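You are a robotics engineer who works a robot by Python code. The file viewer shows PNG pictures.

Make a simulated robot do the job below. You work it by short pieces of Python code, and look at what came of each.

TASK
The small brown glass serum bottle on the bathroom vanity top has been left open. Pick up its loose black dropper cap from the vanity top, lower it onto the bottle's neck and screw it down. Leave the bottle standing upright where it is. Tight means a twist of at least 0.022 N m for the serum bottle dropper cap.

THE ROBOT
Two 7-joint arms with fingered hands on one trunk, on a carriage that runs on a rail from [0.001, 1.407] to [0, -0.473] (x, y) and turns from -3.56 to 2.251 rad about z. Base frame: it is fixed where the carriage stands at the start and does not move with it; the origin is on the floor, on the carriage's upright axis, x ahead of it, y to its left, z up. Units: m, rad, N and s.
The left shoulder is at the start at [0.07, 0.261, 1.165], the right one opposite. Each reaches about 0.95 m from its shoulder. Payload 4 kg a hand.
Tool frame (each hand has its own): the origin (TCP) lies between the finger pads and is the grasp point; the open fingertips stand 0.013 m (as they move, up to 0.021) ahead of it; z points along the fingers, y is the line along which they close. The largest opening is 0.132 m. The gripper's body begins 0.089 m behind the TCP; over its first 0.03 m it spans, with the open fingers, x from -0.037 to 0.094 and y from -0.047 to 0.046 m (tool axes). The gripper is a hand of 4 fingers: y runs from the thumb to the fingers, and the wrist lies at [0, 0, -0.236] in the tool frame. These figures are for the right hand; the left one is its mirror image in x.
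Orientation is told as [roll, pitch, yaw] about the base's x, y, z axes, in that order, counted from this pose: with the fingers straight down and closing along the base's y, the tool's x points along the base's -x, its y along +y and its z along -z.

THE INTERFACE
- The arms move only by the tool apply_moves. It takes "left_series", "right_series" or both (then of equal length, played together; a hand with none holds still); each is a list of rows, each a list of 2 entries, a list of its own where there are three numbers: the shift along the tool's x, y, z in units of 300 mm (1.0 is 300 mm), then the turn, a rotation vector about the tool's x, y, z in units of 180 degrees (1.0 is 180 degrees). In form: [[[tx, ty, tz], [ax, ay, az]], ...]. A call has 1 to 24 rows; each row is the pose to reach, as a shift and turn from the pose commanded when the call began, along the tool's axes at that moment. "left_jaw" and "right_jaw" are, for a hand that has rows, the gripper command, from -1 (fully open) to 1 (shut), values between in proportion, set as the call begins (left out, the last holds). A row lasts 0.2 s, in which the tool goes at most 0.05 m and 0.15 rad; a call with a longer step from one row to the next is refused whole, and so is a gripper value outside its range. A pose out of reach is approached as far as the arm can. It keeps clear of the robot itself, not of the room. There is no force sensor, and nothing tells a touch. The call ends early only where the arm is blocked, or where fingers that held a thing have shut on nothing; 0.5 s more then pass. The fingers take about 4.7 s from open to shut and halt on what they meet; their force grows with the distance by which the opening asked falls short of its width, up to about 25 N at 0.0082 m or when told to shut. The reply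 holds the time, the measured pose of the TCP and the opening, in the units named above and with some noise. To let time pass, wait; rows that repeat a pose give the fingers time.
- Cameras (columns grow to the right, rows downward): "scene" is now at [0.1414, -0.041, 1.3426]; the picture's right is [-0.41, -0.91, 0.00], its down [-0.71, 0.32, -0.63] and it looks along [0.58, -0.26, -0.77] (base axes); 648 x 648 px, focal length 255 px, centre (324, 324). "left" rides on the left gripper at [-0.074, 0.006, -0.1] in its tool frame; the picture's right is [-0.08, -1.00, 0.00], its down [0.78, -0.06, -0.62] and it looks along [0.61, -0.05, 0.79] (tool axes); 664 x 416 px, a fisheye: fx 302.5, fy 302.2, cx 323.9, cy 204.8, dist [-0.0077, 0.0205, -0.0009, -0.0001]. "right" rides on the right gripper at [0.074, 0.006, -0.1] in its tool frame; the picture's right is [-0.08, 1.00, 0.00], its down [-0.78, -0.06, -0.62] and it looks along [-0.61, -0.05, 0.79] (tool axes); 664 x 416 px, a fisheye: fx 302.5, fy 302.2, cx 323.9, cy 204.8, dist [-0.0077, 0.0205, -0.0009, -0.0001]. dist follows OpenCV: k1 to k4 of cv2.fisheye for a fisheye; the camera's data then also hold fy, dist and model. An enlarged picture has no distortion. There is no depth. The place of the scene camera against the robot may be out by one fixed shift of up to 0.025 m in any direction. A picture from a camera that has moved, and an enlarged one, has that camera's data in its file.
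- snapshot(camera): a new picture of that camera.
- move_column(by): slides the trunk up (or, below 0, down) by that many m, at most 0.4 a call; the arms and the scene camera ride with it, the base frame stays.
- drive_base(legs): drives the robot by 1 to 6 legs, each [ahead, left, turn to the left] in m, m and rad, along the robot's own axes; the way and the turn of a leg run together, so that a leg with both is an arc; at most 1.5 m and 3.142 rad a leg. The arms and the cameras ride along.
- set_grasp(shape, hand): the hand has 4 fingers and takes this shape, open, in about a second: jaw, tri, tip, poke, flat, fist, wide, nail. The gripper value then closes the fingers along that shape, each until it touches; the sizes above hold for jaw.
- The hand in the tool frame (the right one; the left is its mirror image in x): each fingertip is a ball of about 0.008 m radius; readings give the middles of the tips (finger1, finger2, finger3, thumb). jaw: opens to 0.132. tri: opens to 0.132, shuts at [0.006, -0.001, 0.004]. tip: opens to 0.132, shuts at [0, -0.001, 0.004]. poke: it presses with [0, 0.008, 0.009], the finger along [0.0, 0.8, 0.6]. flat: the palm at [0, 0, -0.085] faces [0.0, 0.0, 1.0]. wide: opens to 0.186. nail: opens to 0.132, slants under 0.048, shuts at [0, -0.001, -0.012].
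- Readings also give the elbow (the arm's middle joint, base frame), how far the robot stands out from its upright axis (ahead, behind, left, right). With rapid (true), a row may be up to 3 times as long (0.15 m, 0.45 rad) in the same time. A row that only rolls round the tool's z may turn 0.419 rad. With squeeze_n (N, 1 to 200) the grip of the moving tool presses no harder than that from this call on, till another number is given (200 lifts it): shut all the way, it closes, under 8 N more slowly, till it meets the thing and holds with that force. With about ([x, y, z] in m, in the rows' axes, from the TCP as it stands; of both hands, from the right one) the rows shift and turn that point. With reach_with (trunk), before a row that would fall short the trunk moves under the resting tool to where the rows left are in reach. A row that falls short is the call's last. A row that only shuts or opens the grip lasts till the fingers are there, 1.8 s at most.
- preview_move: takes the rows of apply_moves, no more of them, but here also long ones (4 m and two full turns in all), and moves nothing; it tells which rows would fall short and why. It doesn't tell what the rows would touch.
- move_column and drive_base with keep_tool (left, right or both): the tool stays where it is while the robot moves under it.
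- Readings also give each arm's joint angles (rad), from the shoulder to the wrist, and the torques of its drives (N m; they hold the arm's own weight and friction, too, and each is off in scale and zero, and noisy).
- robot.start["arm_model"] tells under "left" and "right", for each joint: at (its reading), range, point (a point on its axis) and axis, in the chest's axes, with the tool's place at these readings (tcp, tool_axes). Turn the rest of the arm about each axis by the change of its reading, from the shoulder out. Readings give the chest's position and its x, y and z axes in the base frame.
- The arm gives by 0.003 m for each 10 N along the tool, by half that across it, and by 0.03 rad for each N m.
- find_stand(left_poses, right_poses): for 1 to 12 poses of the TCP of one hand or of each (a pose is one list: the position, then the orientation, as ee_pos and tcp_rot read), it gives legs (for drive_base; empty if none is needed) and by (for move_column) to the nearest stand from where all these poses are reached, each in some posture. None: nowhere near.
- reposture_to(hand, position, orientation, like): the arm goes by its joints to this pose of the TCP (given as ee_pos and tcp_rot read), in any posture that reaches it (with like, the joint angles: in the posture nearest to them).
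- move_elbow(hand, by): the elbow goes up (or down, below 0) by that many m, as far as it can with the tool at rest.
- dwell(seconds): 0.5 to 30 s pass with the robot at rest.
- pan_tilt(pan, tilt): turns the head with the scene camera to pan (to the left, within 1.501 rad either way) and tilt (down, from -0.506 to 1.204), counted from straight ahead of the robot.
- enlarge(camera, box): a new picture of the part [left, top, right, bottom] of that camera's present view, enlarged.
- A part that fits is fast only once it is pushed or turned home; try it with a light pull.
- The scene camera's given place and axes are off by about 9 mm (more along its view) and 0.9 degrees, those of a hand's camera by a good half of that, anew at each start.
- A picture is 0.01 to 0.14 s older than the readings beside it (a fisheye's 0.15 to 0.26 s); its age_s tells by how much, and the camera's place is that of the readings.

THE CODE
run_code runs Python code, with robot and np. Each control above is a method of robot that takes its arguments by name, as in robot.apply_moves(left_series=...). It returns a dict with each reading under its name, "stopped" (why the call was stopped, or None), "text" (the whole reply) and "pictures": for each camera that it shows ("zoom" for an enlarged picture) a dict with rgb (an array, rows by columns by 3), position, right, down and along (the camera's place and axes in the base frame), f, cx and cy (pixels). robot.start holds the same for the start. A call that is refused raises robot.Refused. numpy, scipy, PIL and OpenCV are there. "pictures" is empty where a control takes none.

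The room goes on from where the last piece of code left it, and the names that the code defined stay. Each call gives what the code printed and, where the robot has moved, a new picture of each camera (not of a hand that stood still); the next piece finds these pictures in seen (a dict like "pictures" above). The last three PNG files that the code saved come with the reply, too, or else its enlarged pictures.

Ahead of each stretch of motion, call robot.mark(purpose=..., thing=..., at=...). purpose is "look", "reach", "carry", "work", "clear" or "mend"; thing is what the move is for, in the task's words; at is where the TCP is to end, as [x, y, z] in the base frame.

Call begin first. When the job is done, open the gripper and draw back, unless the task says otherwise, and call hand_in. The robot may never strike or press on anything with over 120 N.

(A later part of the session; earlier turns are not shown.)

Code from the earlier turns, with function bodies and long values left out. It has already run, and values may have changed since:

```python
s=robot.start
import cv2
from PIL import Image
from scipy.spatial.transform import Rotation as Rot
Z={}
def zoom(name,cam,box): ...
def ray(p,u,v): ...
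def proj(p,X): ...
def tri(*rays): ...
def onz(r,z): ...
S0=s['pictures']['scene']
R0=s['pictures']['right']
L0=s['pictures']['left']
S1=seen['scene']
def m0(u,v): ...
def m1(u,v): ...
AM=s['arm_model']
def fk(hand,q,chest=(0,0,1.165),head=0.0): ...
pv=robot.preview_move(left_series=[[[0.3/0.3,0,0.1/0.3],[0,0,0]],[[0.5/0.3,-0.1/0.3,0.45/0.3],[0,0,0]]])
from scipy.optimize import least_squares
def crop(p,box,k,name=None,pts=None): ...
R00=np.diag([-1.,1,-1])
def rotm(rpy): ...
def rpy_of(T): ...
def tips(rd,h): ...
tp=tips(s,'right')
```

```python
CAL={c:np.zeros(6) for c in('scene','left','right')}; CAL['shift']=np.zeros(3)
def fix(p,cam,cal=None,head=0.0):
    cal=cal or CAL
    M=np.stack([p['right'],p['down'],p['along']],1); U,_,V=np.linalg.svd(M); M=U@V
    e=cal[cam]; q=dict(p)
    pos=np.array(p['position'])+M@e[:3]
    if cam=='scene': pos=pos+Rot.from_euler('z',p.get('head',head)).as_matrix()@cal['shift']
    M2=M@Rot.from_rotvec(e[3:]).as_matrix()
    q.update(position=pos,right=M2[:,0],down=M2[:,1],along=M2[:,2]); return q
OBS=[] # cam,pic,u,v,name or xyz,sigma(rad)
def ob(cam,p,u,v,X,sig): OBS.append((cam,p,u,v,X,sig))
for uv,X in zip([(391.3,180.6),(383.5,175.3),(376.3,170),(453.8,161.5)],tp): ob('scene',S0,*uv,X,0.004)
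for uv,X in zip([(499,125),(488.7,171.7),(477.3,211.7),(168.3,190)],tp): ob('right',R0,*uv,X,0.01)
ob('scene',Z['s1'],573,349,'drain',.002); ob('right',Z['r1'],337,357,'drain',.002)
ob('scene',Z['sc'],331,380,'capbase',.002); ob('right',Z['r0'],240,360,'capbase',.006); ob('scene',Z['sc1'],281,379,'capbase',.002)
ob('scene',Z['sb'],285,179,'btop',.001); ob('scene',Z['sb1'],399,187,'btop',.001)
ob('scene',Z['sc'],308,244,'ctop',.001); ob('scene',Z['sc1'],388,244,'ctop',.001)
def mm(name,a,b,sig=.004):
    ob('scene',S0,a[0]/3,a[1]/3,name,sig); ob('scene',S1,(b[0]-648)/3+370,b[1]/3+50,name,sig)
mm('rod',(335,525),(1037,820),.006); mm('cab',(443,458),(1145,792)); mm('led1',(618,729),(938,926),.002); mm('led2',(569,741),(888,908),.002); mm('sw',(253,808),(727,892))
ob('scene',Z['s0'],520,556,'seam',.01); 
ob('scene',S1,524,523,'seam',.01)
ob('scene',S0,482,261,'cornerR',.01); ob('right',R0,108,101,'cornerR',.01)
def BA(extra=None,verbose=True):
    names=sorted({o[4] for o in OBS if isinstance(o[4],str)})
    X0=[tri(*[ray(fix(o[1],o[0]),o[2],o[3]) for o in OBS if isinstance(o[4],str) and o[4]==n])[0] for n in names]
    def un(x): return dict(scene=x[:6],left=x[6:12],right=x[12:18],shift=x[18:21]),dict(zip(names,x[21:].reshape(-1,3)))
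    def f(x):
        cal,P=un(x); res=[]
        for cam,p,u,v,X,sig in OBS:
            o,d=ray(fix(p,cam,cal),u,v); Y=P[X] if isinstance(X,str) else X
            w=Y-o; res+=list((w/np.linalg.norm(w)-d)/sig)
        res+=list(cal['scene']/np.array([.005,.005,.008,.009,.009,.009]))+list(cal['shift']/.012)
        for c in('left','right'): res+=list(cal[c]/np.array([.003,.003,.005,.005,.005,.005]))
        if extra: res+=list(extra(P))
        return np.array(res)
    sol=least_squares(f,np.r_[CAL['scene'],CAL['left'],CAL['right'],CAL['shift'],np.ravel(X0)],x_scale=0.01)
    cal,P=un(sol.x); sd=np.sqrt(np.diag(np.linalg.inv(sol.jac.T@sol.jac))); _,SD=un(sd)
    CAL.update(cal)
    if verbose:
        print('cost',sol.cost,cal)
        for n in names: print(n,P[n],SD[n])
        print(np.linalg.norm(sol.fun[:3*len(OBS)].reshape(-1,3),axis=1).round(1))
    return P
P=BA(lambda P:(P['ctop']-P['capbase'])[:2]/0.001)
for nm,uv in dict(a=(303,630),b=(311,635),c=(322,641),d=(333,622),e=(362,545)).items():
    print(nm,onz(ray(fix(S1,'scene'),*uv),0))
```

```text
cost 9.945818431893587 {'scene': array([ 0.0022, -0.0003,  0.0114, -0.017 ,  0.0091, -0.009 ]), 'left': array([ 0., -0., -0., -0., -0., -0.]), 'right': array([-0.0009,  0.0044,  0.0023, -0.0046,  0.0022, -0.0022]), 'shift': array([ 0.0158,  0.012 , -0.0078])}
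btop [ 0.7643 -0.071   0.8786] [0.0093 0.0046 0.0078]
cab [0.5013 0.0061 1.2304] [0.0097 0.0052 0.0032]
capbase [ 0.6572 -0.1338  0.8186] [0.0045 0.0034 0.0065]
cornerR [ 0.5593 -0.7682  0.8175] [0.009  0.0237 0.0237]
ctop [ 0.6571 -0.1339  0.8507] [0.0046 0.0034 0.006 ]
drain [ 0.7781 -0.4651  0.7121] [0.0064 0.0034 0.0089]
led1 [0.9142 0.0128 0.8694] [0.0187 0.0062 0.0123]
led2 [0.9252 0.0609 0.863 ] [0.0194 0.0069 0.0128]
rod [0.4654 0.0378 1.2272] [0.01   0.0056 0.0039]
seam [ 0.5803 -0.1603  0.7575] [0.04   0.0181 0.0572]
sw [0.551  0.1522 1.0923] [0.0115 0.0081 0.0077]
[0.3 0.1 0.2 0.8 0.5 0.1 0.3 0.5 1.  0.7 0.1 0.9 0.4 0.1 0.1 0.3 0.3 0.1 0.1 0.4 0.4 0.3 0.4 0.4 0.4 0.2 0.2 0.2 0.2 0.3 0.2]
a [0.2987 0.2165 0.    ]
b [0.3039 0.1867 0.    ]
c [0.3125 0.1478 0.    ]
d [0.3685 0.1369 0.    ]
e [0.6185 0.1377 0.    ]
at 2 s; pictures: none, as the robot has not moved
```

```python
def ik(hand,pos,T,q0,chest,head,w=0.002,elb=None):
    rg=np.array(AM[hand]['range']); q0=np.clip(q0,rg[:,0]+1e-4,rg[:,1]-1e-4)
    def f(q):
        p,Tq,Pp,_=fk(hand,q,chest,head)
        r=np.r_[(p-pos),0.3*Rot.from_matrix(Tq@T.T).as_rotvec(),w*(q-q0)]
        if elb is not None: r=np.r_[r,0.02*(Pp[3]-elb)]
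        return r
    so=least_squares(f,q0,bounds=(rg[:,0],rg[:,1])); return so.x,np.linalg.norm(so.fun[:6])
BOX=dict(wall=([.29,.13,0],[2,.28,3]),back=([-2,.12,0],[-.39,.28,3]),door=([-.5,-.6,0],[-.34,.14,3]),van=([.55,-.78,0],[1.2,.14,.82]),
 cab=([.49,-.005,1.225],[1.1,.14,2]),sc=([.36,-.09,1.38],[.5,.14,1.7]),sc2=([.36,.02,1.21],[.5,.14,1.5]),gran=([.6,.32,0],[1.3,2,.95]),tb=([.89,-.02,0],[1.05,.12,1.1]))
def bd(X,b): return np.linalg.norm(np.maximum(0,np.maximum(np.array(b[0])-X,X-np.array(b[1]))),axis=-1)
def spheres(hand,q,chest,head,half=0.075):
    p,T,Pp,A=fk(hand,q,chest,head); S=[]
    f5=Pp[4]+(Pp[5]-Pp[4])@A[4]*A[4]
    for a,b,r_ in((Pp[1],Pp[3],.07),(Pp[3],Pp[4],.065),(Pp[4],f5,.055),(f5,Pp[5],.055),(Pp[5],p-T[:,2]*.1,.05)):
        S+=[np.r_[a+(b-a)*t,r_] for t in np.linspace(0,1,6)]
    sx=1 if hand=='right' else -1
    for l,r_ in(([sx*.075,0,-.11],.03),([.023,half,.005],.012),([-.023,half,.005],.012),([0,-half,.005],.012)): S.append(np.r_[p+T@l,r_])
    return np.array(S)
def clear(hand,q,chest,head,half=.075,skip=()):
    S=spheres(hand,q,chest,head,half)
    return {k:round(float((bd(S[:,:3],b)-S[:,3]).min()),3) for k,b in BOX.items() if k not in skip and (bd(S[:,:3],b)-S[:,3]).min()<.15}
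def Tdown(yaw): return rotm([0,0,yaw])
def Tside(az,tilt): return rotm([0,-(np.pi/2-tilt),az])
B=np.array([.764,-.071,.879]); z0=.819
for y,hd in((-.23,.52),(-.25,.55),(-.2,.5)):
    ch=(0,y,1.165); print('stand',y,hd)
    for elb in ([.2,0,.7],[.2,.3,.8],[.2,.5,1.05]):
        q,e=ik('left',np.array([B[0],B[1],z0+.034]),Tside(0.1,0.3),np.array([.8,-.2,0,1,0,.5,1.5]),ch,hd,elb=np.array(elb))
        print(' L',q,round(e,4),fk('left',q,ch,hd)[2][3],clear('left',q,ch,hd,.03))
    for elb in ([.5,-.3,.8],[.6,-.6,1.1],[.6,-.6,1.35]):
        q,e=ik('right',B+[0,0,.02],Tdown(np.pi/2),np.array(s['right_joint angles']),ch,hd,elb=np.array(elb))
        print(' R',q,round(e,4),fk('right',q,ch,hd)[2][3],clear('right',q,ch,hd,.03))
```

```text
stand -0.23 0.52
 L [ 0.7271 -0.4014 -0.9613  0.7214 -0.7622 -0.5261  2.8269] 0.0003 [0.2188 0.001  0.9282] {'wall': 0.077, 'van': -0.003, 'tb': 0.107}
 L [ 0.823  -0.3272 -1.2208  0.7475 -0.6037 -0.5978  2.9875] 0.0002 [0.2292 0.0319 0.9394] {'wall': 0.045, 'van': -0.004, 'tb': 0.107}
 L [ 0.834  -0.3202 -1.2473  0.752  -0.5853 -0.6052  3.002 ] 0.0005 [0.2304 0.0351 0.941 ] {'wall': 0.042, 'van': -0.004, 'tb': 0.107}
 R [ 1.2667  0.2529 -0.6058  0.6774 -2.4693  1.8116  0.6759] 0.0002 [ 0.5373 -0.3107  1.0802] {'wall': 0.146, 'van': 0.062, 'cab': 0.056, 'tb': 0.08}
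 R [ 1.4921  0.344  -1.4432  0.6026 -1.696   1.5662  0.7744] 0.0003 [ 0.5511 -0.3263  1.1406] {'wall': 0.146, 'van': 0.062, 'cab': 0.056, 'tb': 0.076}
 R [ 1.625   0.3339 -1.9201  0.6105 -1.2675  1.4252  0.7656] 0.0004 [ 0.5512 -0.3238  1.1739] {'wall': 0.146, 'van': 0.062, 'cab': 0.056, 'tb': 0.076}
stand -0.25 0.55
 L [ 0.7472 -0.4014 -0.9748  0.6954 -0.7398 -0.4892  2.8273] 0.0003 [ 0.2157 -0.0104  0.9328] {'wall': 0.089, 'van': -0.003, 'tb': 0.107}
 L [ 0.8403 -0.3302 -1.2342  0.7204 -0.5909 -0.5551  2.9945] 0.0003 [0.2246 0.0194 0.9439] {'wall': 0.059, 'van': -0.004, 'tb': 0.107}
 L [ 0.8466 -0.3259 -1.25    0.7238 -0.5791 -0.5596  3.002 ] 0.0005 [0.2252 0.0213 0.9448] {'wall': 0.057, 'van': -0.004, 'tb': 0.107}
 R [ 1.2762  0.253  -0.6049  0.6518 -2.4725  1.8013  0.6894] 0.0002 [ 0.5401 -0.3142  1.0836] {'wall': 0.146, 'van': 0.062, 'cab': 0.056, 'tb': 0.08}
 R [ 1.4933  0.3395 -1.4417  0.5766 -1.6972  1.565   0.7829] 0.0003 [ 0.5533 -0.3281  1.141 ] {'wall': 0.146, 'van': 0.062, 'cab': 0.056, 'tb': 0.076}
 R [ 1.6207  0.3302 -1.9187  0.5846 -1.266   1.4295  0.7747] 0.0004 [ 0.5534 -0.3259  1.1724] {'wall': 0.146, 'van': 0.062, 'cab': 0.056, 'tb': 0.076}
stand -0.2 0.5
 L [ 0.7549 -0.4014 -1.0699  0.7096 -0.7381 -0.588   2.9243] 0.0003 [0.2276 0.027  0.9333] {'wall': 0.05, 'van': -0.004, 'tb': 0.107}
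 L [ 0.8072 -0.365  -1.2081  0.7247 -0.6433 -0.6273  3.0012] 0.0003 [0.2339 0.0425 0.9396] {'wall': 0.034, 'van': -0.004, 'tb': 0.107}
 L [ 0.8097 -0.3629 -1.2142  0.7271 -0.6366 -0.6297  3.002 ] 0.0005 [0.2342 0.0433 0.9399] {'wall': 0.033, 'van': -0.004, 'tb': 0.107}
 R [ 1.229   0.2909 -0.5858  0.7635 -2.4667  1.8481  0.6664] 0.0002 [ 0.5367 -0.3071  1.0683] {'wall': 0.146, 'van': 0.062, 'cab': 0.056, 'tb': 0.08}
 R [ 1.4866  0.4009 -1.4428  0.689  -1.6935  1.5706  0.7834] 0.0003 [ 0.5534 -0.3281  1.1391] {'wall': 0.146, 'van': 0.062, 'cab': 0.056, 'tb': 0.075}
 R [ 1.6405  0.3883 -1.9286  0.6966 -1.2724  1.4106  0.7729] 0.0003 [ 0.5535 -0.3248  1.1788] {'wall': 0.146, 'van': 0.062, 'cab': 0.056, 'tb': 0.076}
at 2 s; pictures: none, as the robot has not moved
```

```python
for y,hd,cz in((-.23,.5,1.165),(-.27,.55,1.165),(-.30,.62,1.165),(-.27,.55,1.08)):
    ch=(0,y,cz); print('stand',y,hd,cz)
    for az in(-.15,-.35):
      for elb in ([.2,0,.7],[.2,.5,1.05]):
        q,e=ik('left',np.array([B[0],B[1],z0+.036]),Tside(az,0.2),np.array([.8,-.2,-.8,1,-.2,-.6,2.]),ch,hd,elb=np.array(elb))
        print(' L',az,q,round(e,4),fk('left',q,ch,hd)[2][3],clear('left',q,ch,hd,.03))
    q,e=ik('right',B+[0,0,.03],Tdown(np.pi/2),np.array(s['right_joint angles']),ch,hd)
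    print(' R',q,round(e,4),fk('right',q,ch,hd)[2][3],clear('right',q,ch,hd,.03))
def circ(c,r_,n=48,T=np.eye(3)):
    a=np.linspace(0,2*np.pi,n+1); return np.array(c)+r_*(np.outer(np.cos(a),T[:,0])+np.outer(np.sin(a),T[:,1]))
def draw(p,curves,col=(0,255,0),gain=1.0):
    im=np.clip(255*(p['rgb']/255.)**gain,0,255).astype(np.uint8).copy()
    for c in curves: cv2.polylines(im,[np.round((proj(p,c)-.5)*16).astype(np.int32)],False,col,1,cv2.LINE_AA,4)
    return im
C=P['capbase']
bc=[circ(B,.0092),circ(B-[0,0,.014],.019),circ([B[0],B[1],z0],.019)]
cc=[circ(C,.0102),circ(C+[0,0,.011],.0102),circ(C+[0,0,.028],.0065)]
Image.fromarray(np.vstack([np.hstack([draw(fix(Z[k],'scene'),bc) for k in('sb','sb1')]),np.hstack([draw(fix(Z[k],'scene'),cc,gain=.6) for k in('sc','sc1')])])).save('a.png')
```

```text
stand -0.23 0.5 1.165
 L -0.15 [ 0.6067 -0.4012 -0.6712  0.8587 -0.4015 -0.2232  2.0872] 0.0001 [ 0.2002 -0.0095  0.9035] {'wall': 0.091, 'van': -0.001, 'tb': 0.103}
 L -0.15 [ 0.7728 -0.2188 -1.0842  0.79   -0.8034 -0.2371  3.002 ] 0.0006 [0.2164 0.0627 0.9191] {'wall': 0.017, 'van': -0.02, 'tb': 0.103}
 L -0.35 [ 0.6995 -0.2645 -0.8226  0.9905  0.4143 -0.2848  1.499 ] 0.0001 [0.2078 0.0446 0.9082] {'wall': 0.037, 'van': -0.001, 'tb': 0.098}
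 L -0.35 [ 0.8207 -0.1634 -1.1558  0.8382 -0.229  -0.074   2.4952] 0.0004 [0.2195 0.086  0.9268] {'wall': -0.007, 'van': -0.014, 'tb': 0.098}
 R [ 1.533   0.2997 -1.5336  0.5507 -1.6121  1.5534  0.7509] 0.0001 [ 0.5453 -0.3208  1.1523] {'wall': 0.146, 'van': 0.072, 'cab': 0.048, 'tb': 0.08}
stand -0.27 0.55 1.165
 L -0.15 [ 0.6673 -0.3684 -0.7412  0.8244 -0.2307 -0.1969  2.0218] 0.0001 [ 0.1986 -0.0227  0.9123] {'wall': 0.101, 'van': -0.001, 'tb': 0.103}
 L -0.15 [ 0.7882 -0.243  -1.0218  0.7119 -0.8542 -0.1249  3.002 ] 0.0008 [0.2082 0.0282 0.9261] {'wall': 0.046, 'van': -0.02, 'tb': 0.103}
 L -0.35 [ 0.7712 -0.2416 -0.8747  0.9458  0.6559 -0.2682  1.3505] 0.0002 [0.2059 0.0304 0.9237] {'wall': 0.047, 'van': -0.001, 'tb': 0.098}
 L -0.35 [ 0.8758 -0.166  -1.2196  0.8149  0.1098 -0.0393  2.2337] 0.0003 [0.2139 0.0611 0.9411] {'wall': 0.015, 'van': -0.003, 'tb': 0.098}
 R [ 1.535   0.2609 -1.5348  0.4573 -1.6102  1.5514  0.7464] 0.0001 [ 0.5441 -0.3198  1.153 ] {'wall': 0.146, 'van': 0.072, 'cab': 0.048, 'tb': 0.08}
stand -0.3 0.62 1.165
 L -0.15 [ 0.7449 -0.3945 -0.8131  0.7113 -0.0723 -0.1334  1.9539] 0.0002 [ 0.1986 -0.0393  0.9332] {'wall': 0.111, 'van': -0.001, 'tb': 0.103}
 L -0.15 [ 0.7781 -0.3654 -0.8936  0.6285 -0.4348 -0.0561  2.4171] 0.0006 [ 0.2011 -0.0273  0.9371] {'wall': 0.098, 'van': -0.008, 'tb': 0.103}
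 L -0.35 [ 0.8362 -0.3126 -0.8013  0.8274  0.9961 -0.3118  0.9628] 0.0003 [0.2062 0.0008 0.9482] {'wall': 0.067, 'van': -0.0, 'tb': 0.098}
 L -0.35 [ 0.9735 -0.2171 -1.3647  0.7411  0.5989  0.0128  1.9029] 0.0003 [0.2127 0.0371 0.9694] {'wall': 0.035, 'van': -0.0, 'tb': 0.098}
 R [ 1.5344  0.3081 -1.5337  0.4714 -1.6099  1.5515  0.7833] 0.0001 [ 0.5535 -0.3277  1.1529] {'wall': 0.146, 'van': 0.072, 'cab': 0.048, 'tb': 0.078}
stand -0.27 0.55 1.08
 L -0.15 [ 0.7186 -0.3307 -0.7785  1.0736 -0.0638 -0.4538  1.9328] 0.0001 [ 0.2055 -0.0042  0.8348] {'wall': 0.085, 'van': -0.001, 'tb': 0.102}
 L -0.15 [ 1.0444 -0.0839 -1.437   1.0155 -0.3319 -0.3998  3.002 ] 0.0003 [0.2293 0.1038 0.8984] {'wall': -0.022, 'van': -0.02, 'tb': 0.103}
 L -0.35 [ 0.7713 -0.2752 -0.7301  1.1318  0.51   -0.5056  1.4062] 0.0001 [0.2107 0.0229 0.8433] {'wall': 0.054, 'van': -0.001, 'tb': 0.098}
 L -0.35 [ 1.0798 -0.044  -1.4513  0.9774 -0.1686 -0.1352  2.848 ] 0.0003 [0.2284 0.1205 0.9084] {'wall': -0.042, 'van': -0.025, 'tb': 0.098}
 R [ 1.6558  0.2444 -1.5272  0.4218 -1.5957  1.672   0.7282] 0.0001 [ 0.5408 -0.3147  1.1127] {'wall': 0.146, 'van': 0.072, 'cab': 0.048, 'tb': 0.081}
at 2 s; pictures: a.png
```

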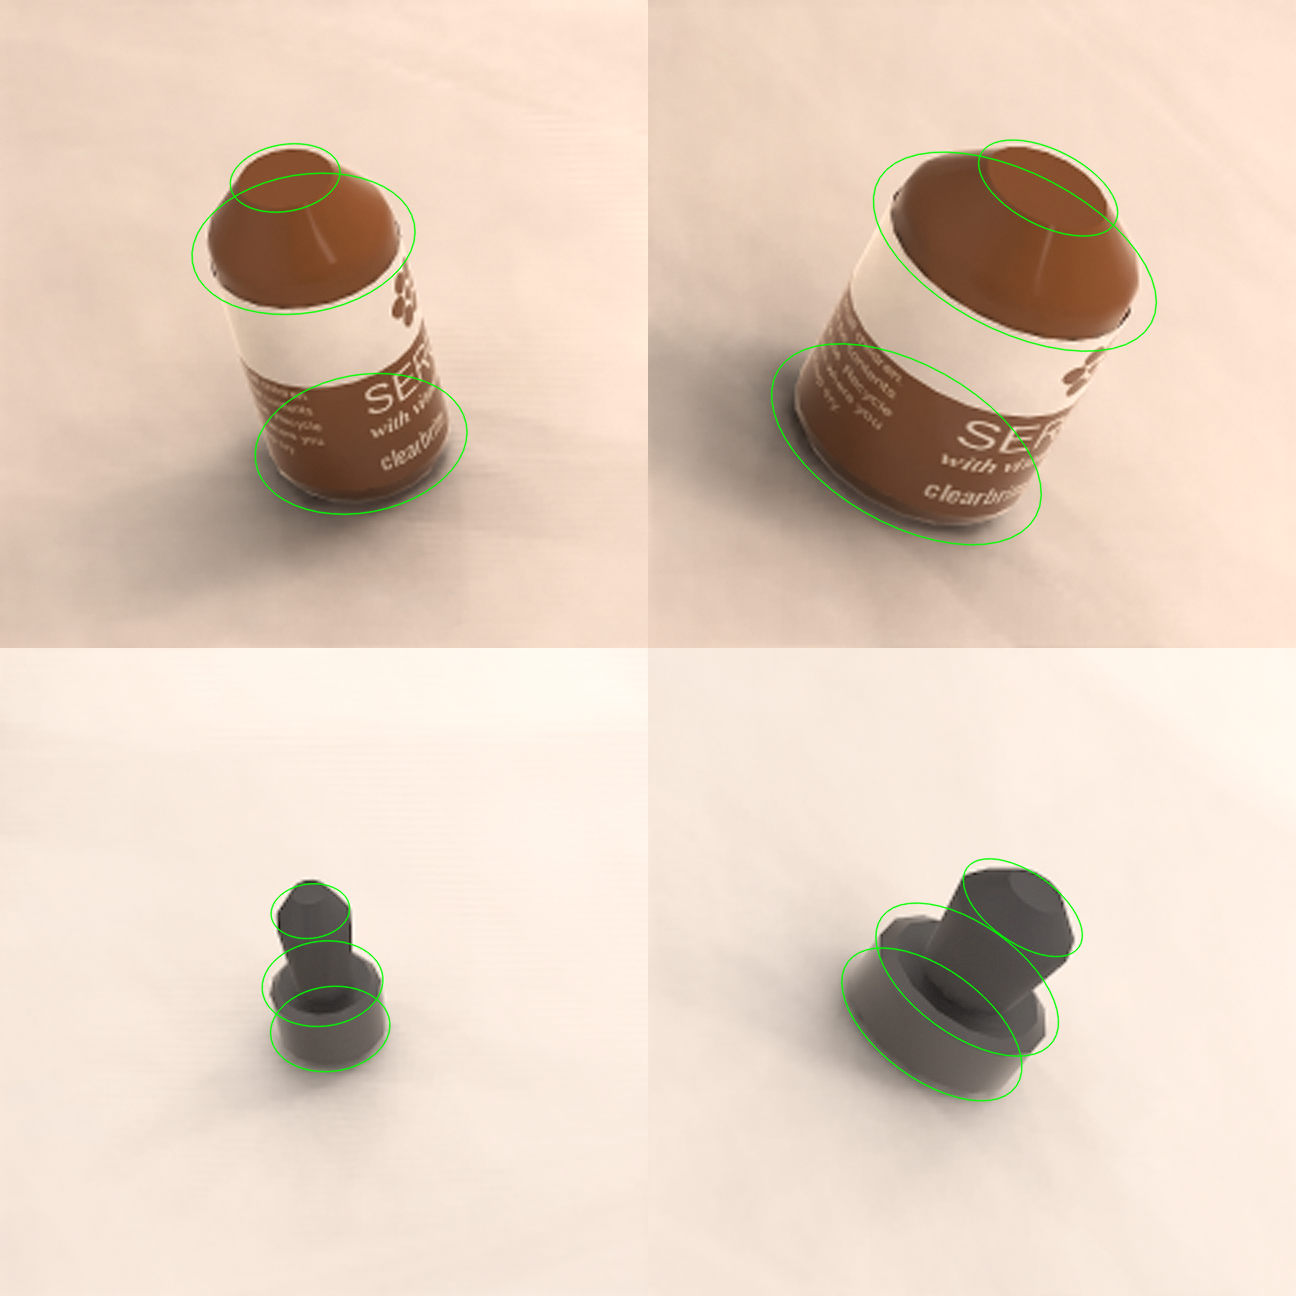

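```python
th=0.58; d=0.263; k=(th/2)/np.sin(th/2)
for t in np.linspace(0,1,5):
    print(t,clear('left',np.array(s['left_joint angles']),(0,-d*t,1.165),th*t),clear('right',np.array(s['right_joint angles']),(0,-d*t,1.165),th*t))
robot.mark(purpose='reach',thing='serum bottle and its dropper cap',at=[0.669,-0.289,1.15])
r=robot.drive_base(legs=[[-d*k*np.sin(th/2),-d*k*np.cos(th/2),th]])
print(r['text'])
```

```text
0.0 {'wall': 0.063, 'gran': 0.142} {}
0.25 {'wall': 0.076, 'gran': 0.142} {}
0.5 {'wall': 0.107} {}
0.75 {'wall': 0.112} {}
1.0 {'wall': 0.097} {}
time_s: 4.2
left_ee_pos: [0.2945, 0.5008, 1.1082]
left_tcp_rot: [0.0, 0.0, 0.579]
left_gripper_width: 0.1318
left_shape: jaw
left_fingertips: [[-0.0225, 0.0737, 0.005], [0.0001, 0.0743, 0.005], [0.0233, 0.0742, 0.0051], [-0.0002, -0.0763, 0.0034]]
left_joint angles: [1.681, 0.789, -1.206, 1.189, 1.475, -2.011, 1.963]
left_joint torques: [21.56, -2.54, 4.42, 2.48, -1.25, 0.15, 0.01]
left_elbow: [0.0155, 0.3505, 1.2055]
right_ee_pos: [0.6689, -0.2922, 1.1507]
right_tcp_rot: [0.0, 0.001, 0.579]
right_gripper_width: 0.132
right_shape: jaw
right_fingertips: [[0.0223, 0.074, 0.0052], [-0.0002, 0.0739, 0.0051], [-0.0232, 0.0738, 0.0049], [0.0006, -0.0746, 0.0045]]
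right_joint angles: [1.89, 0.976, -1.419, 1.391, -1.459, 2.011, 2.025]
right_joint torques: [15.79, -4.58, 7.57, -0.68, 0.57, 0.08, 0.13]
right_elbow: [0.544, -0.5681, 1.2455]
trunk travel left (down, up): [-0.642, 0.298]
robot x, y, heading: [-0.0004, -0.2651, 0.582]
stands out: [1.134, 0.332, 1.64, 0.622]
chest position: [0.0007, -0.2645, 1.1634]
chest axes: [[0.8365, 0.548, -0.0003], [-0.548, 0.8365, -0.0002], [0.0002, 0.0003, 1.0]]
head pan, tilt: [0.55, 0.552]
at 4 s; pictures: scene, right, left
```

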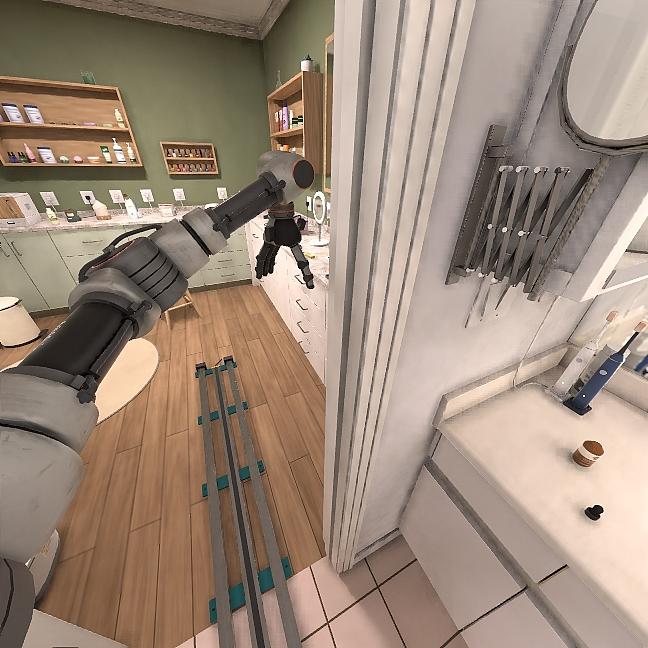

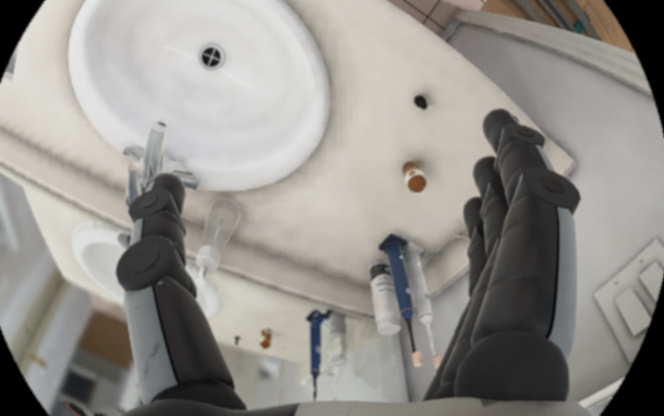

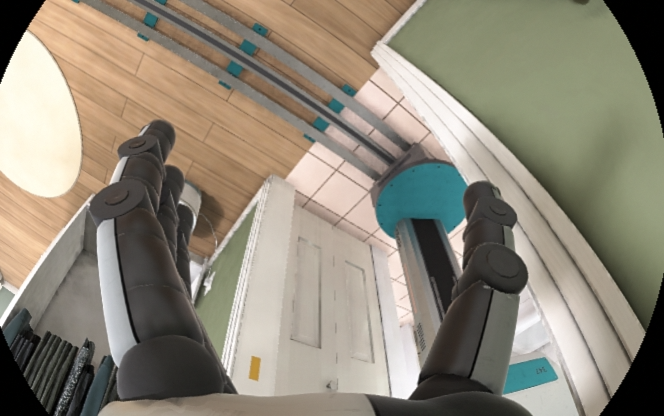

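```python
rd=r; HEAD=0.580; CH=np.array([0.0003,-0.2648,1.1645])
S2=seen['scene'];S2['head']=HEAD;R2=seen['right'];L2=seen['left']
def zoom(name,cam,box,save=False):
    p=robot.enlarge(camera=cam,box=[int(round(b)) for b in box])['pictures']['zoom']; p['head']=HEAD; Z[name]=p
    if save: Image.fromarray(p['rgb']).save(name+'.png')
    return p
a=zoom('sb2','scene',[568,434,608,474]);b=zoom('sc2','scene',[574,492,614,532])
Image.fromarray(np.hstack([a['rgb'],b['rgb']])).save('a.png')
a=zoom('r2','right',[360,85,472,197]);b=zoom('r2d','right',[160,10,260,110])
Image.fromarray(np.hstack([a['rgb'],b['rgb']])).save('b.png')
a=zoom('sl2','scene',[240,195,340,295])
tl=tips(rd,'left'); print(proj(fix(a,'scene'),tl),proj(L2,tl))
Image.fromarray(np.hstack([a['rgb'],crop(L2,(100,60,532,384),2)])).save('c.png')
print(proj(fix(Z['sb2'],'scene'),B),proj(fix(Z['sc2'],'scene'),P['ctop']),proj(fix(Z['r2'],'right'),[B,P['ctop']]))
```

```text
[[212.8253 498.992 ]
 [176.1551 515.1082]
 [138.0363 533.0357]
 [474.1846 591.567 ]] [[151.4541 139.3989]
 [161.0133 184.0623]
 [172.3279 222.3435]
 [485.6215 206.2191]]
[553.8292 189.0715] [535.0996 272.1087] [[315.287  603.569 ]
 [369.9627 163.4304]]
at 4 s; pictures: a.png, b.png, c.png
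```

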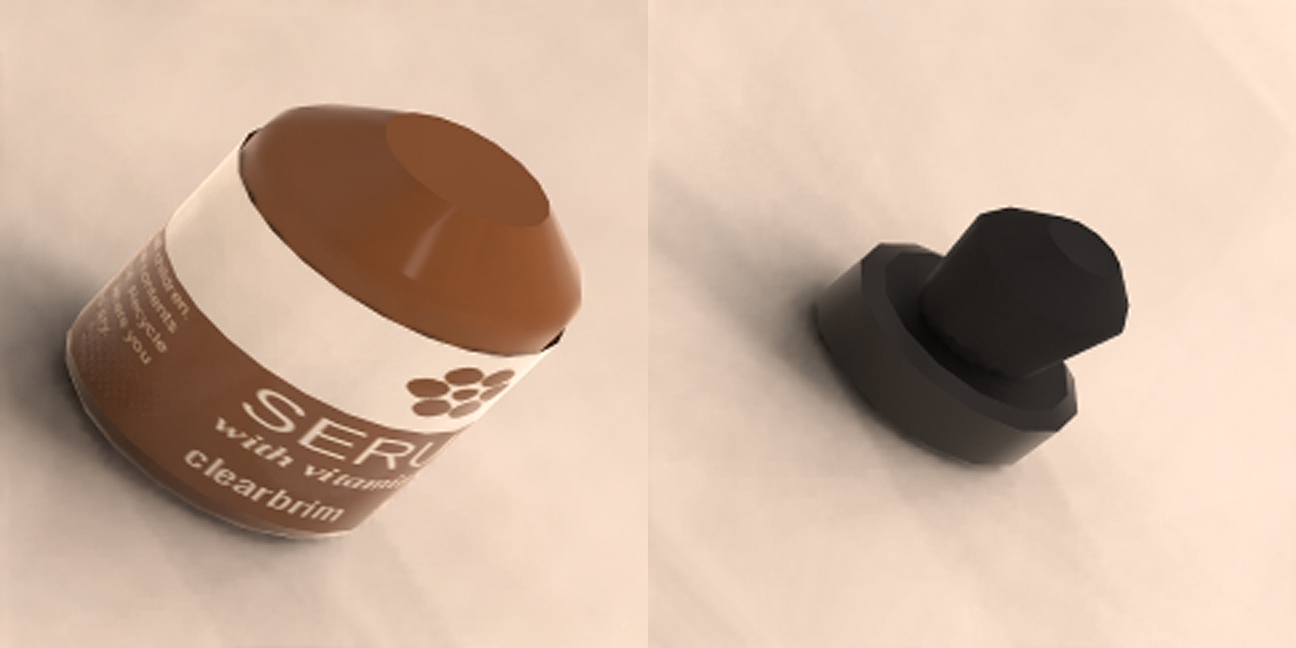

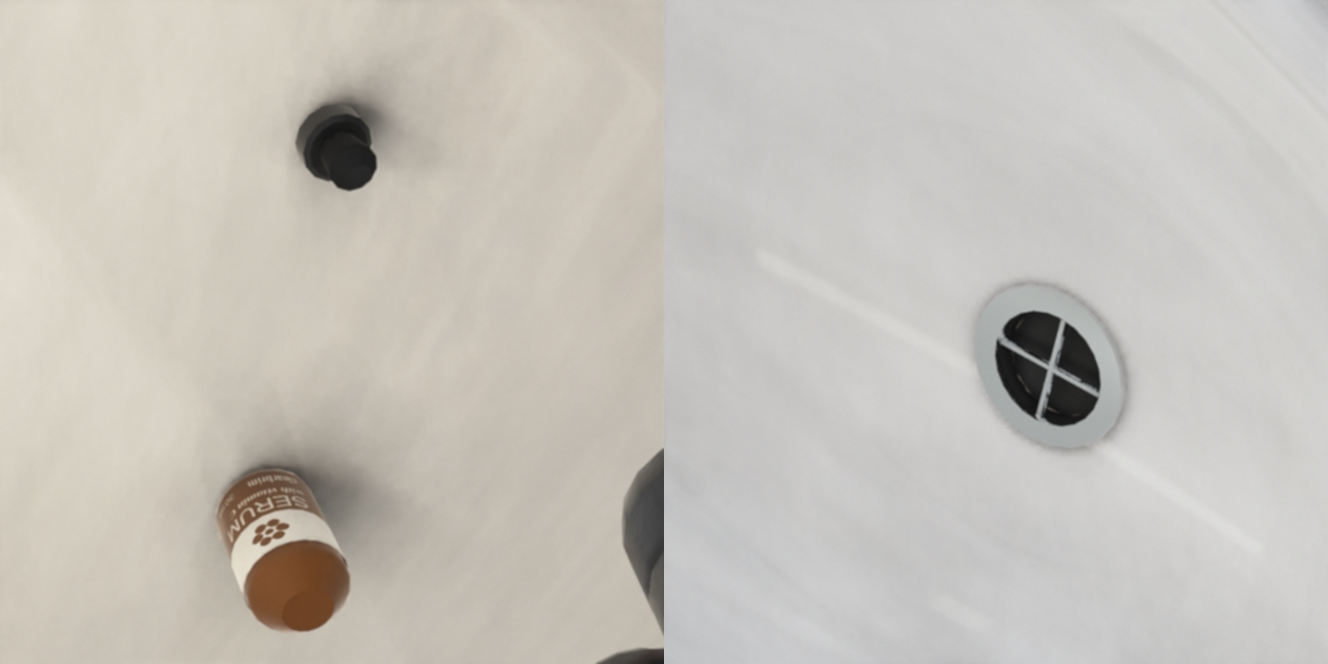

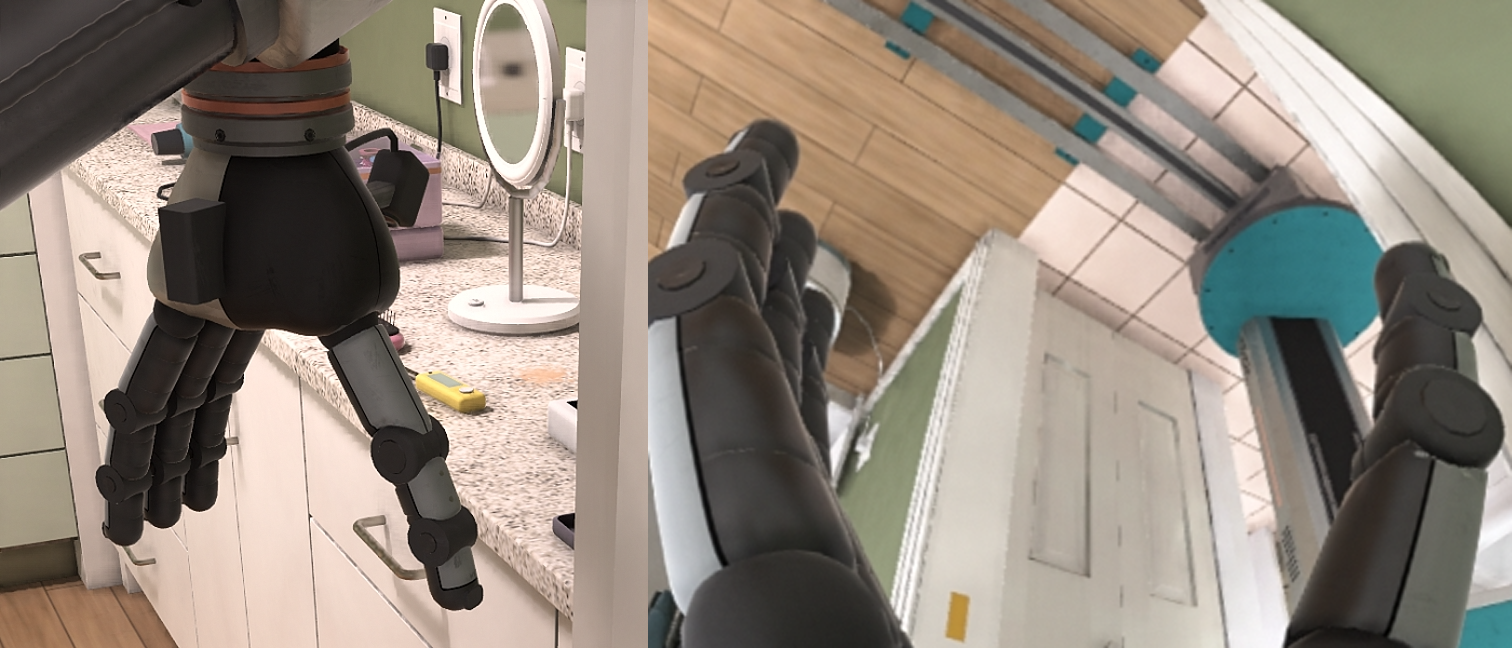

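```python
ob('scene',Z['sb2'],468,170,'btop',.0015); ob('scene',Z['sc2'],432,249,'ctop',.0015); ob('scene',Z['sc2'],276,371,'capbase',.003)
ob('right',Z['r2'],308,611,'btop',.0015); ob('right',Z['r2'],353,168,'ctop',.002); ob('right',Z['r2'],332,137,'capbase',.003); ob('right',Z['r2d'],387,368,'drain',.0015)
for uv,X in zip([(201,494),(163,509),(123,526),(454,585)],tl): ob('scene',Z['sl2'],*uv,X,.002)
for uv,X in zip([(100+(766-648)/2,60+152/2),(100+(785-648)/2,60+241/2),None,(100+(1409-648)/2,60+275/2)],tl):
    if uv: ob('left',L2,*uv,X,.01)
ex=lambda P:(P['ctop']-P['capbase'])[:2]/0.001
for hh in (0.0,HEAD):
    for k in('sb2','sc2','sl2'): Z[k]['head']=hh
    P=BA(ex)
print(tri(ray(fix(S2,'scene'),326,556),ray(fix(L2,'left'),372,50)))
for uv in [(326,556),(333,566),(340,574),(353,568),(400,532)]: print(onz(ray(fix(S2,'scene'),*uv),0))
for uv in [(372,50),(379,42),(272,175),(294,188)]: print(onz(ray(fix(L2,'left'),*uv),0))
```

```text
cost 16.374514142855848 {'scene': array([ 0.0017,  0.0008,  0.0139, -0.0176,  0.0033, -0.012 ]), 'left': array([-0.0005,  0.0026, -0.0053, -0.001 , -0.0003,  0.0016]), 'right': array([-0.0008,  0.0043,  0.0026, -0.0037,  0.0038, -0.0012]), 'shift': array([ 0.0147,  0.0081, -0.0054])}
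btop [ 0.7668 -0.07    0.8772] [0.0017 0.0013 0.0018]
cab [0.5038 0.005  1.2295] [0.0084 0.0017 0.0026]
capbase [ 0.6595 -0.1335  0.8175] [0.0016 0.0013 0.0024]
cornerR [ 0.5585 -0.7622  0.8215] [0.0088 0.0227 0.0228]
ctop [ 0.66   -0.1341  0.8481] [0.0015 0.0012 0.002 ]
drain [ 0.7809 -0.4642  0.7088] [0.0035 0.0028 0.0053]
led1 [0.9144 0.0148 0.8691] [0.0162 0.0019 0.0106]
led2 [0.9246 0.0629 0.8632] [0.0167 0.002  0.0109]
rod [0.4672 0.0367 1.2264] [0.009  0.002  0.0034]
seam [ 0.5808 -0.16    0.7579] [0.0393 0.0173 0.0558]
sw [0.5509 0.152  1.0919] [0.0103 0.0037 0.0067]
[0.3 0.2 0.3 0.3 0.5 0.2 0.2 0.9 1.7 1.7 0.4 0.9 0.7 0.4 0.5 0.5 0.2 0.1 0.1 0.3 0.3 0.5 0.5 0.2 0.2 0.1 0.1 0.2 0.2 0.1 0.1 0.2 0.5 0.2 0.8 1.1 1.  0.5 0.5
 0.3 0.3 0.4 0.  0.5 0.9]
cost 49.76999176377257 {'scene': array([-0.0011, -0.0034,  0.0134, -0.029 ,  0.0131, -0.0068]), 'left': array([-0.0005,  0.0026, -0.0053, -0.001 , -0.0003,  0.0016]), 'right': array([-0.0008,  0.0046,  0.0023,  0.0067,  0.0063,  0.0016]), 'shift': array([ 0.019 ,  0.0075, -0.0047])}
btop [ 0.7603 -0.0744  0.8807] [0.0017 0.001  0.0019]
cab [0.5105 0.0022 1.2295] [0.008  0.0017 0.0026]
capbase [ 0.6538 -0.1365  0.822 ] [0.0015 0.0011 0.0026]
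cornerR [ 0.5531 -0.7598  0.8212] [0.0086 0.0229 0.0231]
ctop [ 0.6544 -0.1371  0.8523] [0.0014 0.001  0.0021]
drain [ 0.7733 -0.4637  0.7109] [0.0034 0.0029 0.0054]
led1 [0.905  0.0071 0.8724] [0.0156 0.0017 0.0104]
led2 [0.916  0.0545 0.8659] [0.0161 0.0017 0.0108]
rod [0.4748 0.0345 1.2264] [0.0087 0.002  0.0034]
seam [ 0.5653 -0.1584  0.7783] [0.0361 0.0167 0.0527]
sw [0.5574 0.1492 1.0905] [0.01   0.0036 0.0068]
[0.7 0.3 0.3 0.6 1.3 0.9 0.5 1.6 0.9 2.5 0.3 1.4 1.5 0.8 2.1 1.1 2.5 0.  0.  0.4 0.4 0.1 0.1 0.5 0.5 0.3 0.3 0.2 0.2 0.4 0.2 3.2 3.6 1.4 1.3 1.4 1.2 1.4 0.7
 0.3 0.4 2.1 0.  0.5 0.9]
(array([ 0.3149,  0.2482, -0.1798]), [0.0052, 0.0052])
[0.2869 0.2096 0.    ]
[0.2987 0.17   0.    ]
[0.3128 0.1373 0.    ]
[0.3681 0.1303 0.    ]
[0.6151 0.1419 0.    ]
[0.3242 0.2854 0.    ]
[0.3673 0.2859 0.    ]
[-0.4083  0.2718 -0.    ]
[-0.407   0.1441  0.    ]
at 4 s; pictures: none, as the robot has not moved
```

```python
def fix(p,cam,cal=None):
    cal=cal or CAL
    if '_M' not in p:
        M=np.stack([p['right'],p['down'],p['along']],1); U,_,V=np.linalg.svd(M); p['_M']=U@V
    M=p['_M']; e=cal[cam]; q=dict(p)
    pos=np.array(p['position'])+M@e[:3]
    if cam=='scene': pos=pos+cal['shift']
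    M2=M@Rot.from_rotvec(e[3:]).as_matrix()
    q.update(position=pos,right=M2[:,0],down=M2[:,1],along=M2[:,2]); return q
P=BA(ex,False); B=P['btop']; C=P['capbase']; z0=0.8175
BOX['wall']=([.30,.13,0],[2,.29,3])
from scipy.interpolate import CubicSpline,PchipInterpolator
def rows_from(p0,T0,poses):
    return [[list(map(float,T0.T@(p-p0)/.3)),list(map(float,Rot.from_matrix(T0.T@T).as_rotvec()/np.pi))] for p,T in poses]
def steps(p0,T0,poses):
    a=[(p0,T0)]+list(poses)
    return np.array([[np.linalg.norm(a[i+1][0]-a[i][0]),Rot.from_matrix(a[i][1].T@a[i+1][1]).magnitude()] for i in range(len(poses))])
CMD={h:(np.array(rd[h+'_ee_pos']),Tdown(0.5795)) for h in('left','right')}
W0=CMD['left'][0]+[0,0,.236]
key=np.array([[*W0,.5795,np.pi/2],[.205,.39,1.15,.30,1.52],[.155,.23,.985,-.2,1.33],[.165,.08,.925,-.6,.92],[.235,.005,.93,-.48,.48],[.33,.0,.94,-.2,.2]])
sp=CubicSpline([0,.22,.42,.61,.8,1],key,bc_type='natural')
def lpose(t):
    k=sp(t); T=Tside(k[3],k[4]); return k[:3]+T[:,2]*.236,T
def ease(n,a=3):
    v=np.minimum(1,np.minimum(np.arange(1,n+1),np.arange(n,0,-1))/a); return np.cumsum(v)/v.sum()
LP=[lpose(t) for t in ease(36)]
print(steps(*CMD['left'],LP).max(0))
q=np.array(rd['left_joint angles'])
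for i,(p,T) in enumerate(LP):
    q,e=ik('left',p,T,q,CH,HEAD,w=.005)
    if i%2: print(i,p,q.round(2),round(e,4),fk('left',q,CH,HEAD)[2][3].round(2),clear('left',q,CH,HEAD,.1))
print(robot.preview_move(left_series=rows_from(*CMD['left'],LP[1::2]+[(np.array([.762,-.069,.853]),Tside(-.2,.2))]))['text'])
```

```text
[0.0375 0.0969]
1 [0.2825 0.4887 1.0827] [ 1.62  0.86 -1.2   1.33  1.5  -1.98  2.  ] 0.0 [-0.01  0.36  1.19] {'wall': 0.079}
3 [0.2591 0.4634 1.0315] [ 1.51  0.99 -1.19  1.58  1.53 -1.89  2.06] 0.0 [-0.06  0.36  1.16] {'wall': 0.061}
5 [0.2378 0.4354 0.9798] [ 1.4   1.1  -1.21  1.78  1.53 -1.77  2.07] 0.0 [-0.1   0.36  1.14] {'wall': 0.046}
7 [0.22   0.4025 0.9271] [ 1.3   1.19 -1.24  1.96  1.48 -1.64  2.07] 0.0 [-0.13  0.36  1.13] {'wall': 0.039}
9 [0.2073 0.3622 0.8736] [ 1.19  1.24 -1.3   2.11  1.39 -1.49  2.05] 0.0 [-0.15  0.36  1.12] {'wall': 0.06}
11 [0.2015 0.3142 0.8224] [ 1.07  1.26 -1.37  2.23  1.23 -1.34  2.04] 0.0 [-0.17  0.35  1.1 ] {'wall': 0.017, 'door': 0.148}
13 [0.2039 0.2585 0.7781] [ 0.96  1.23 -1.44  2.32  1.03 -1.21  2.03] 0.0 [-0.16  0.35  1.08] {'wall': 0.013, 'door': 0.147}
15 [0.2152 0.1951 0.746 ] [ 0.85  1.17 -1.5   2.36  0.82 -1.11  2.02] 0.0 [-0.15  0.34  1.05] {'wall': 0.014}
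17 [0.2338 0.1253 0.7295] [ 0.77  1.08 -1.55  2.38  0.63 -1.03  2.01] 0.0 [-0.14  0.33  1.02] {'wall': -0.007}
19 [0.2576 0.0546 0.7278] [ 0.7   0.97 -1.57  2.38  0.49 -0.96  2.  ] 0.0 [-0.11  0.32  0.98] {'wall': -0.011}
21 [ 0.2873 -0.0081  0.7394] [ 0.64  0.85 -1.57  2.36  0.37 -0.9   2.02] 0.0 [-0.09  0.3   0.95] {'wall': 0.035}
23 [ 0.3255 -0.0543  0.7613] [ 0.59  0.73 -1.53  2.31  0.27 -0.85  2.06] 0.0 [-0.07  0.27  0.92] {'wall': 0.083, 'van': 0.139}
25 [ 0.37   -0.0816  0.7893] [ 0.54  0.62 -1.46  2.25  0.16 -0.8   2.12] 0.0 [-0.05  0.24  0.89] {'wall': 0.088, 'van': 0.1}
27 [ 0.4162 -0.0915  0.8183] [ 0.5   0.51 -1.38  2.17  0.06 -0.76  2.18] 0.0 [-0.03  0.21  0.87] {'wall': 0.086, 'van': 0.063}
29 [ 0.4598 -0.0878  0.8437] [ 0.48  0.42 -1.3   2.08 -0.02 -0.73  2.22] 0.0 [-0.01  0.19  0.85] {'wall': 0.082, 'van': 0.042}
31 [ 0.5005 -0.0749  0.8651] [ 0.46  0.33 -1.22  1.99 -0.1  -0.69  2.25] 0.0 [0.01 0.16 0.85] {'wall': 0.079, 'van': 0.017}
33 [ 0.5386 -0.0564  0.884 ] [ 0.45  0.25 -1.14  1.89 -0.18 -0.64  2.28] 0.0 [0.03 0.14 0.84] {'wall': 0.076, 'van': 0.029}
35 [ 0.5567 -0.046   0.8931] [ 0.45  0.2  -1.1   1.83 -0.23 -0.62  2.29] 0.0 [0.04 0.13 0.84] {'wall': 0.066, 'van': 0.038}
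left hand would fall short: row 19 (row 19: the arm would meet the robot's body; short by 0.009 m and 0.0 rad; another posture of the arm reaches the last pose; with reach_with the robot looks for a place from which the rows are in reach)
left fingertips at the last pose, as now bent (base frame): [[0.786, 0.001, 0.875], [0.781, 0.002, 0.852], [0.777, 0.003, 0.83], [0.75, -0.145, 0.852]]
at 4 s; pictures: scene
```

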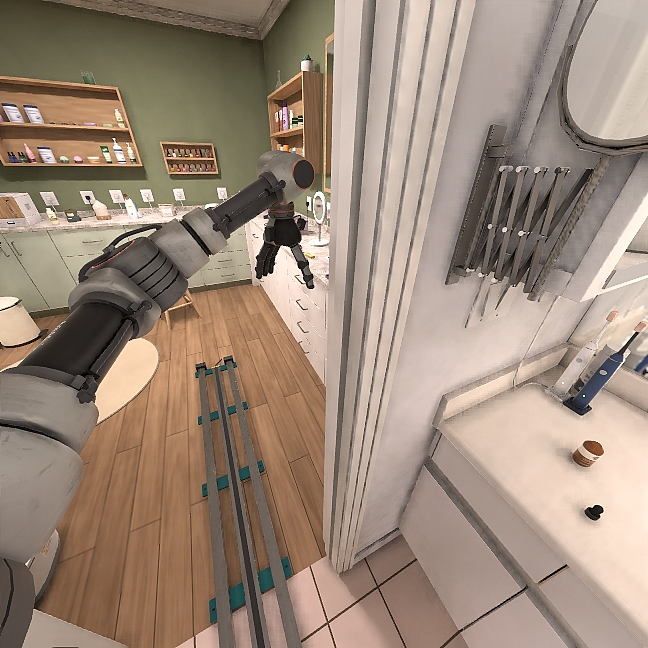

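```python
AZ=-.3
def mk(az):
    global sp
    Tg=Tside(az,.2); g=np.array([B[0],B[1],z0+.036])-Tg[:,2]*.005*[1,1,0]
    key=np.array([[*W0,.5795,np.pi/2],[.175,.40,1.13,.30,1.57],[.115,.24,.94,-.3,1.45],[.14,.08,.88,-.8,1.02],[.225,.005,.905,-.65,.52],[.325,.005,.955,az-.05,.2]])
    sp=CubicSpline([0,.22,.42,.61,.8,1],key,bc_type='natural')
    return [lpose(t) for t in ease(36)],g,Tg
for az in(-.2,-.25,-.35,-.3):
    LP,g,Tg=mk(az)
    print(az,robot.preview_move(left_series=rows_from(*CMD['left'],LP[1::2]+[(g,Tg),(g+[.01,0,0],Tg),(g+[.02,0,0],Tg)]))['text'].split('\n')[0])
print(steps(*CMD['left'],LP).max(0))
q=np.array(rd['left_joint angles'])
for i,(p,T) in enumerate(LP):
    q,e=ik('left',p,T,q,CH,HEAD,w=.005)
    if i%2: print(i,p,q.round(2),round(e,4),fk('left',q,CH,HEAD)[2][3].round(2),clear('left',q,CH,HEAD,.075))
def family(hand,p,T,q,j,vals,chest,head,half=.03):
    rg=np.array(AM[hand]['range'])
    for v in vals:
        def f(x):
            pp,Tq,_,_=fk(hand,x,chest,head); return np.r_[pp-p,.3*Rot.from_matrix(Tq@T.T).as_rotvec(),x[j]-v]
        so=least_squares(f,np.clip(q,rg[:,0]+1e-3,rg[:,1]-1e-3),bounds=(rg[:,0],rg[:,1])); q=so.x
        print(q.round(2),round(np.linalg.norm(so.fun),4),fk(hand,q,chest,head)[2][3].round(3),clear(hand,q,chest,head,half))
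for az in(-.2,-.3):
    print(az);family('left',g,Tside(az,.2),np.array([.7,-.3,-.8,.9,.3,-.2,1.6]),4,[-.8,-.4,0,.4,.8,1.2],CH,HEAD)
```

```text
-0.2 left hand would fall short: row 19, 20, 21 (row 19: the arm would meet the robot's body; short by 0.011 m and 0.0 rad; another posture of the arm reaches the last pose; with reach_with the robot looks for a place from which the rows are in reach)
-0.25 left hand would fall short: row 20, 21 (row 20: the arm would meet the robot's body; short by 0.008 m and 0.0 rad; another posture of the arm reaches the last pose; with reach_with the robot looks for a place from which the rows are in reach)
-0.35 every row is in reach
-0.3 every row is in reach
[0.0419 0.1131]
1 [0.2771 0.4896 1.0805] [ 1.62  0.88 -1.2   1.35  1.51 -1.98  2.01] 0.0 [-0.01  0.36  1.19] {'wall': 0.081}
3 [0.2428 0.4663 1.0248] [ 1.5   1.03 -1.2   1.61  1.54 -1.89  2.06] 0.0 [-0.07  0.37  1.16] {'wall': 0.07}
5 [0.2105 0.44   0.9677] [ 1.38  1.16 -1.22  1.81  1.54 -1.77  2.06] 0.0 [-0.12  0.36  1.14] {'wall': 0.071}
7 [0.1815 0.4086 0.9086] [ 1.27  1.26 -1.27  1.99  1.49 -1.62  2.03] 0.0 [-0.16  0.36  1.13] {'wall': 0.083}
9 [0.1574 0.37   0.847 ] [ 1.15  1.33 -1.34  2.14  1.39 -1.46  1.99] 0.0 [-0.19  0.35  1.12] {'wall': 0.087, 'back': 0.146, 'door': 0.136}
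11 [0.1416 0.3243 0.7865] [ 1.02  1.35 -1.43  2.24  1.21 -1.31  1.94] 0.0 [-0.2   0.34  1.11] {'wall': 0.064, 'back': 0.133, 'door': 0.128}
13 [0.1375 0.2708 0.7331] [ 0.9   1.31 -1.53  2.3   0.99 -1.18  1.91] 0.0 [-0.19  0.34  1.09] {'wall': 0.067, 'back': 0.134, 'door': 0.129}
15 [0.1474 0.2075 0.6935] [ 0.79  1.23 -1.6   2.33  0.77 -1.08  1.87] 0.0 [-0.18  0.34  1.06] {'wall': 0.069, 'back': 0.146, 'door': 0.136}
17 [0.1688 0.1336 0.6719] [ 0.71  1.13 -1.65  2.33  0.6  -1.    1.83] 0.0 [-0.16  0.33  1.02] {'wall': 0.059, 'door': 0.147}
19 [0.1967 0.055  0.6684] [ 0.66  1.01 -1.68  2.33  0.49 -0.93  1.79] 0.0 [-0.13  0.32  0.98] {'wall': 0.038}
21 [ 0.231  -0.0172  0.6814] [ 0.62  0.88 -1.67  2.31  0.43 -0.85  1.79] 0.0 [-0.11  0.3   0.95] {'wall': 0.075}
23 [ 0.2753 -0.072   0.7081] [ 0.58  0.76 -1.62  2.28  0.37 -0.79  1.84] 0.0 [-0.08  0.27  0.92] {'wall': 0.105}
25 [ 0.3278 -0.1055  0.744 ] [ 0.53  0.65 -1.53  2.23  0.29 -0.73  1.91] 0.0 [-0.06  0.25  0.89] {'wall': 0.099, 'van': 0.146}
27 [ 0.3827 -0.1186  0.7838] [ 0.49  0.54 -1.43  2.17  0.21 -0.69  1.98] 0.0 [-0.04  0.22  0.87] {'wall': 0.091, 'van': 0.097}
29 [ 0.4336 -0.1162  0.822 ] [ 0.47  0.45 -1.33  2.11  0.14 -0.66  2.04] 0.0 [-0.02  0.19  0.86] {'wall': 0.084, 'van': 0.056}
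31 [ 0.4797 -0.1037  0.8576] [ 0.47  0.36 -1.24  2.04  0.08 -0.64  2.07] 0.0 [0.   0.17 0.85] {'wall': 0.077, 'van': 0.029}
33 [ 0.5222 -0.085   0.8915] [ 0.47  0.28 -1.15  1.96  0.03 -0.62  2.1 ] 0.0 [0.02 0.15 0.84] {'wall': 0.072, 'van': 0.036}
35 [ 0.5423 -0.0743  0.9081] [ 0.48  0.23 -1.11  1.92 -0.   -0.61  2.11] 0.0 [0.04 0.14 0.84] {'wall': 0.07, 'van': 0.053}
-0.2
[ 0.78 -0.3  -0.96  0.65 -0.8  -0.03  2.86] 0.0 [0.205 0.02  0.93 ] {'wall': 0.052, 'van': -0.019, 'tb': 0.103}
[ 0.76 -0.31 -0.96  0.72 -0.4  -0.1   2.44] 0.0 [0.202 0.013 0.925] {'wall': 0.065, 'van': -0.009, 'tb': 0.103}
[ 0.7  -0.37 -0.81  0.82 -0.   -0.19  1.86] 0.0 [ 0.198 -0.008  0.919] {'wall': 0.089, 'van': -0.002, 'tb': 0.103}
[ 0.68 -0.4  -0.65  0.88  0.4  -0.27  1.32] 0.0132 [ 0.198 -0.018  0.92 ] {'wall': 0.084, 'van': -0.004, 'tb': 0.1}
[ 0.76 -0.4  -0.64  0.77  0.8  -0.21  0.96] 0.0319 [ 0.213 -0.008  0.938] {'wall': 0.074, 'van': -0.012, 'tb': 0.088}
[ 0.89 -0.4  -0.82  0.59  1.2  -0.08  0.79] 0.0413 [0.236 0.002 0.971] {'wall': 0.068, 'van': -0.019, 'tb': 0.074}
-0.3
[ 0.82 -0.28 -0.99  0.6  -0.8   0.11  2.9 ] 0.0 [0.211 0.033 0.938] {'wall': 0.035, 'van': -0.023, 'tb': 0.1}
[ 0.84 -0.25 -1.13  0.67 -0.4   0.03  2.63] 0.0 [0.21  0.041 0.939] {'wall': 0.031, 'van': -0.016, 'tb': 0.1}
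[ 0.83 -0.24 -1.14  0.77 -0.   -0.06  2.23] 0.0 [0.207 0.043 0.936] {'wall': 0.035, 'van': -0.003, 'tb': 0.1}
[ 0.78 -0.28 -0.96  0.87  0.4  -0.19  1.65] 0.0 [0.202 0.027 0.927] {'wall': 0.054, 'van': -0.002, 'tb': 0.1}
[ 0.74 -0.38 -0.62  0.86  0.8  -0.33  0.94] 0.0131 [ 0.208 -0.003  0.931] {'wall': 0.066, 'van': -0.006, 'tb': 0.094}
[ 0.9  -0.3  -0.97  0.73  1.2  -0.15  0.94] 0.0278 [0.226 0.034 0.961] {'wall': 0.038, 'van': -0.012, 'tb': 0.082}
at 4 s; pictures: scene
```

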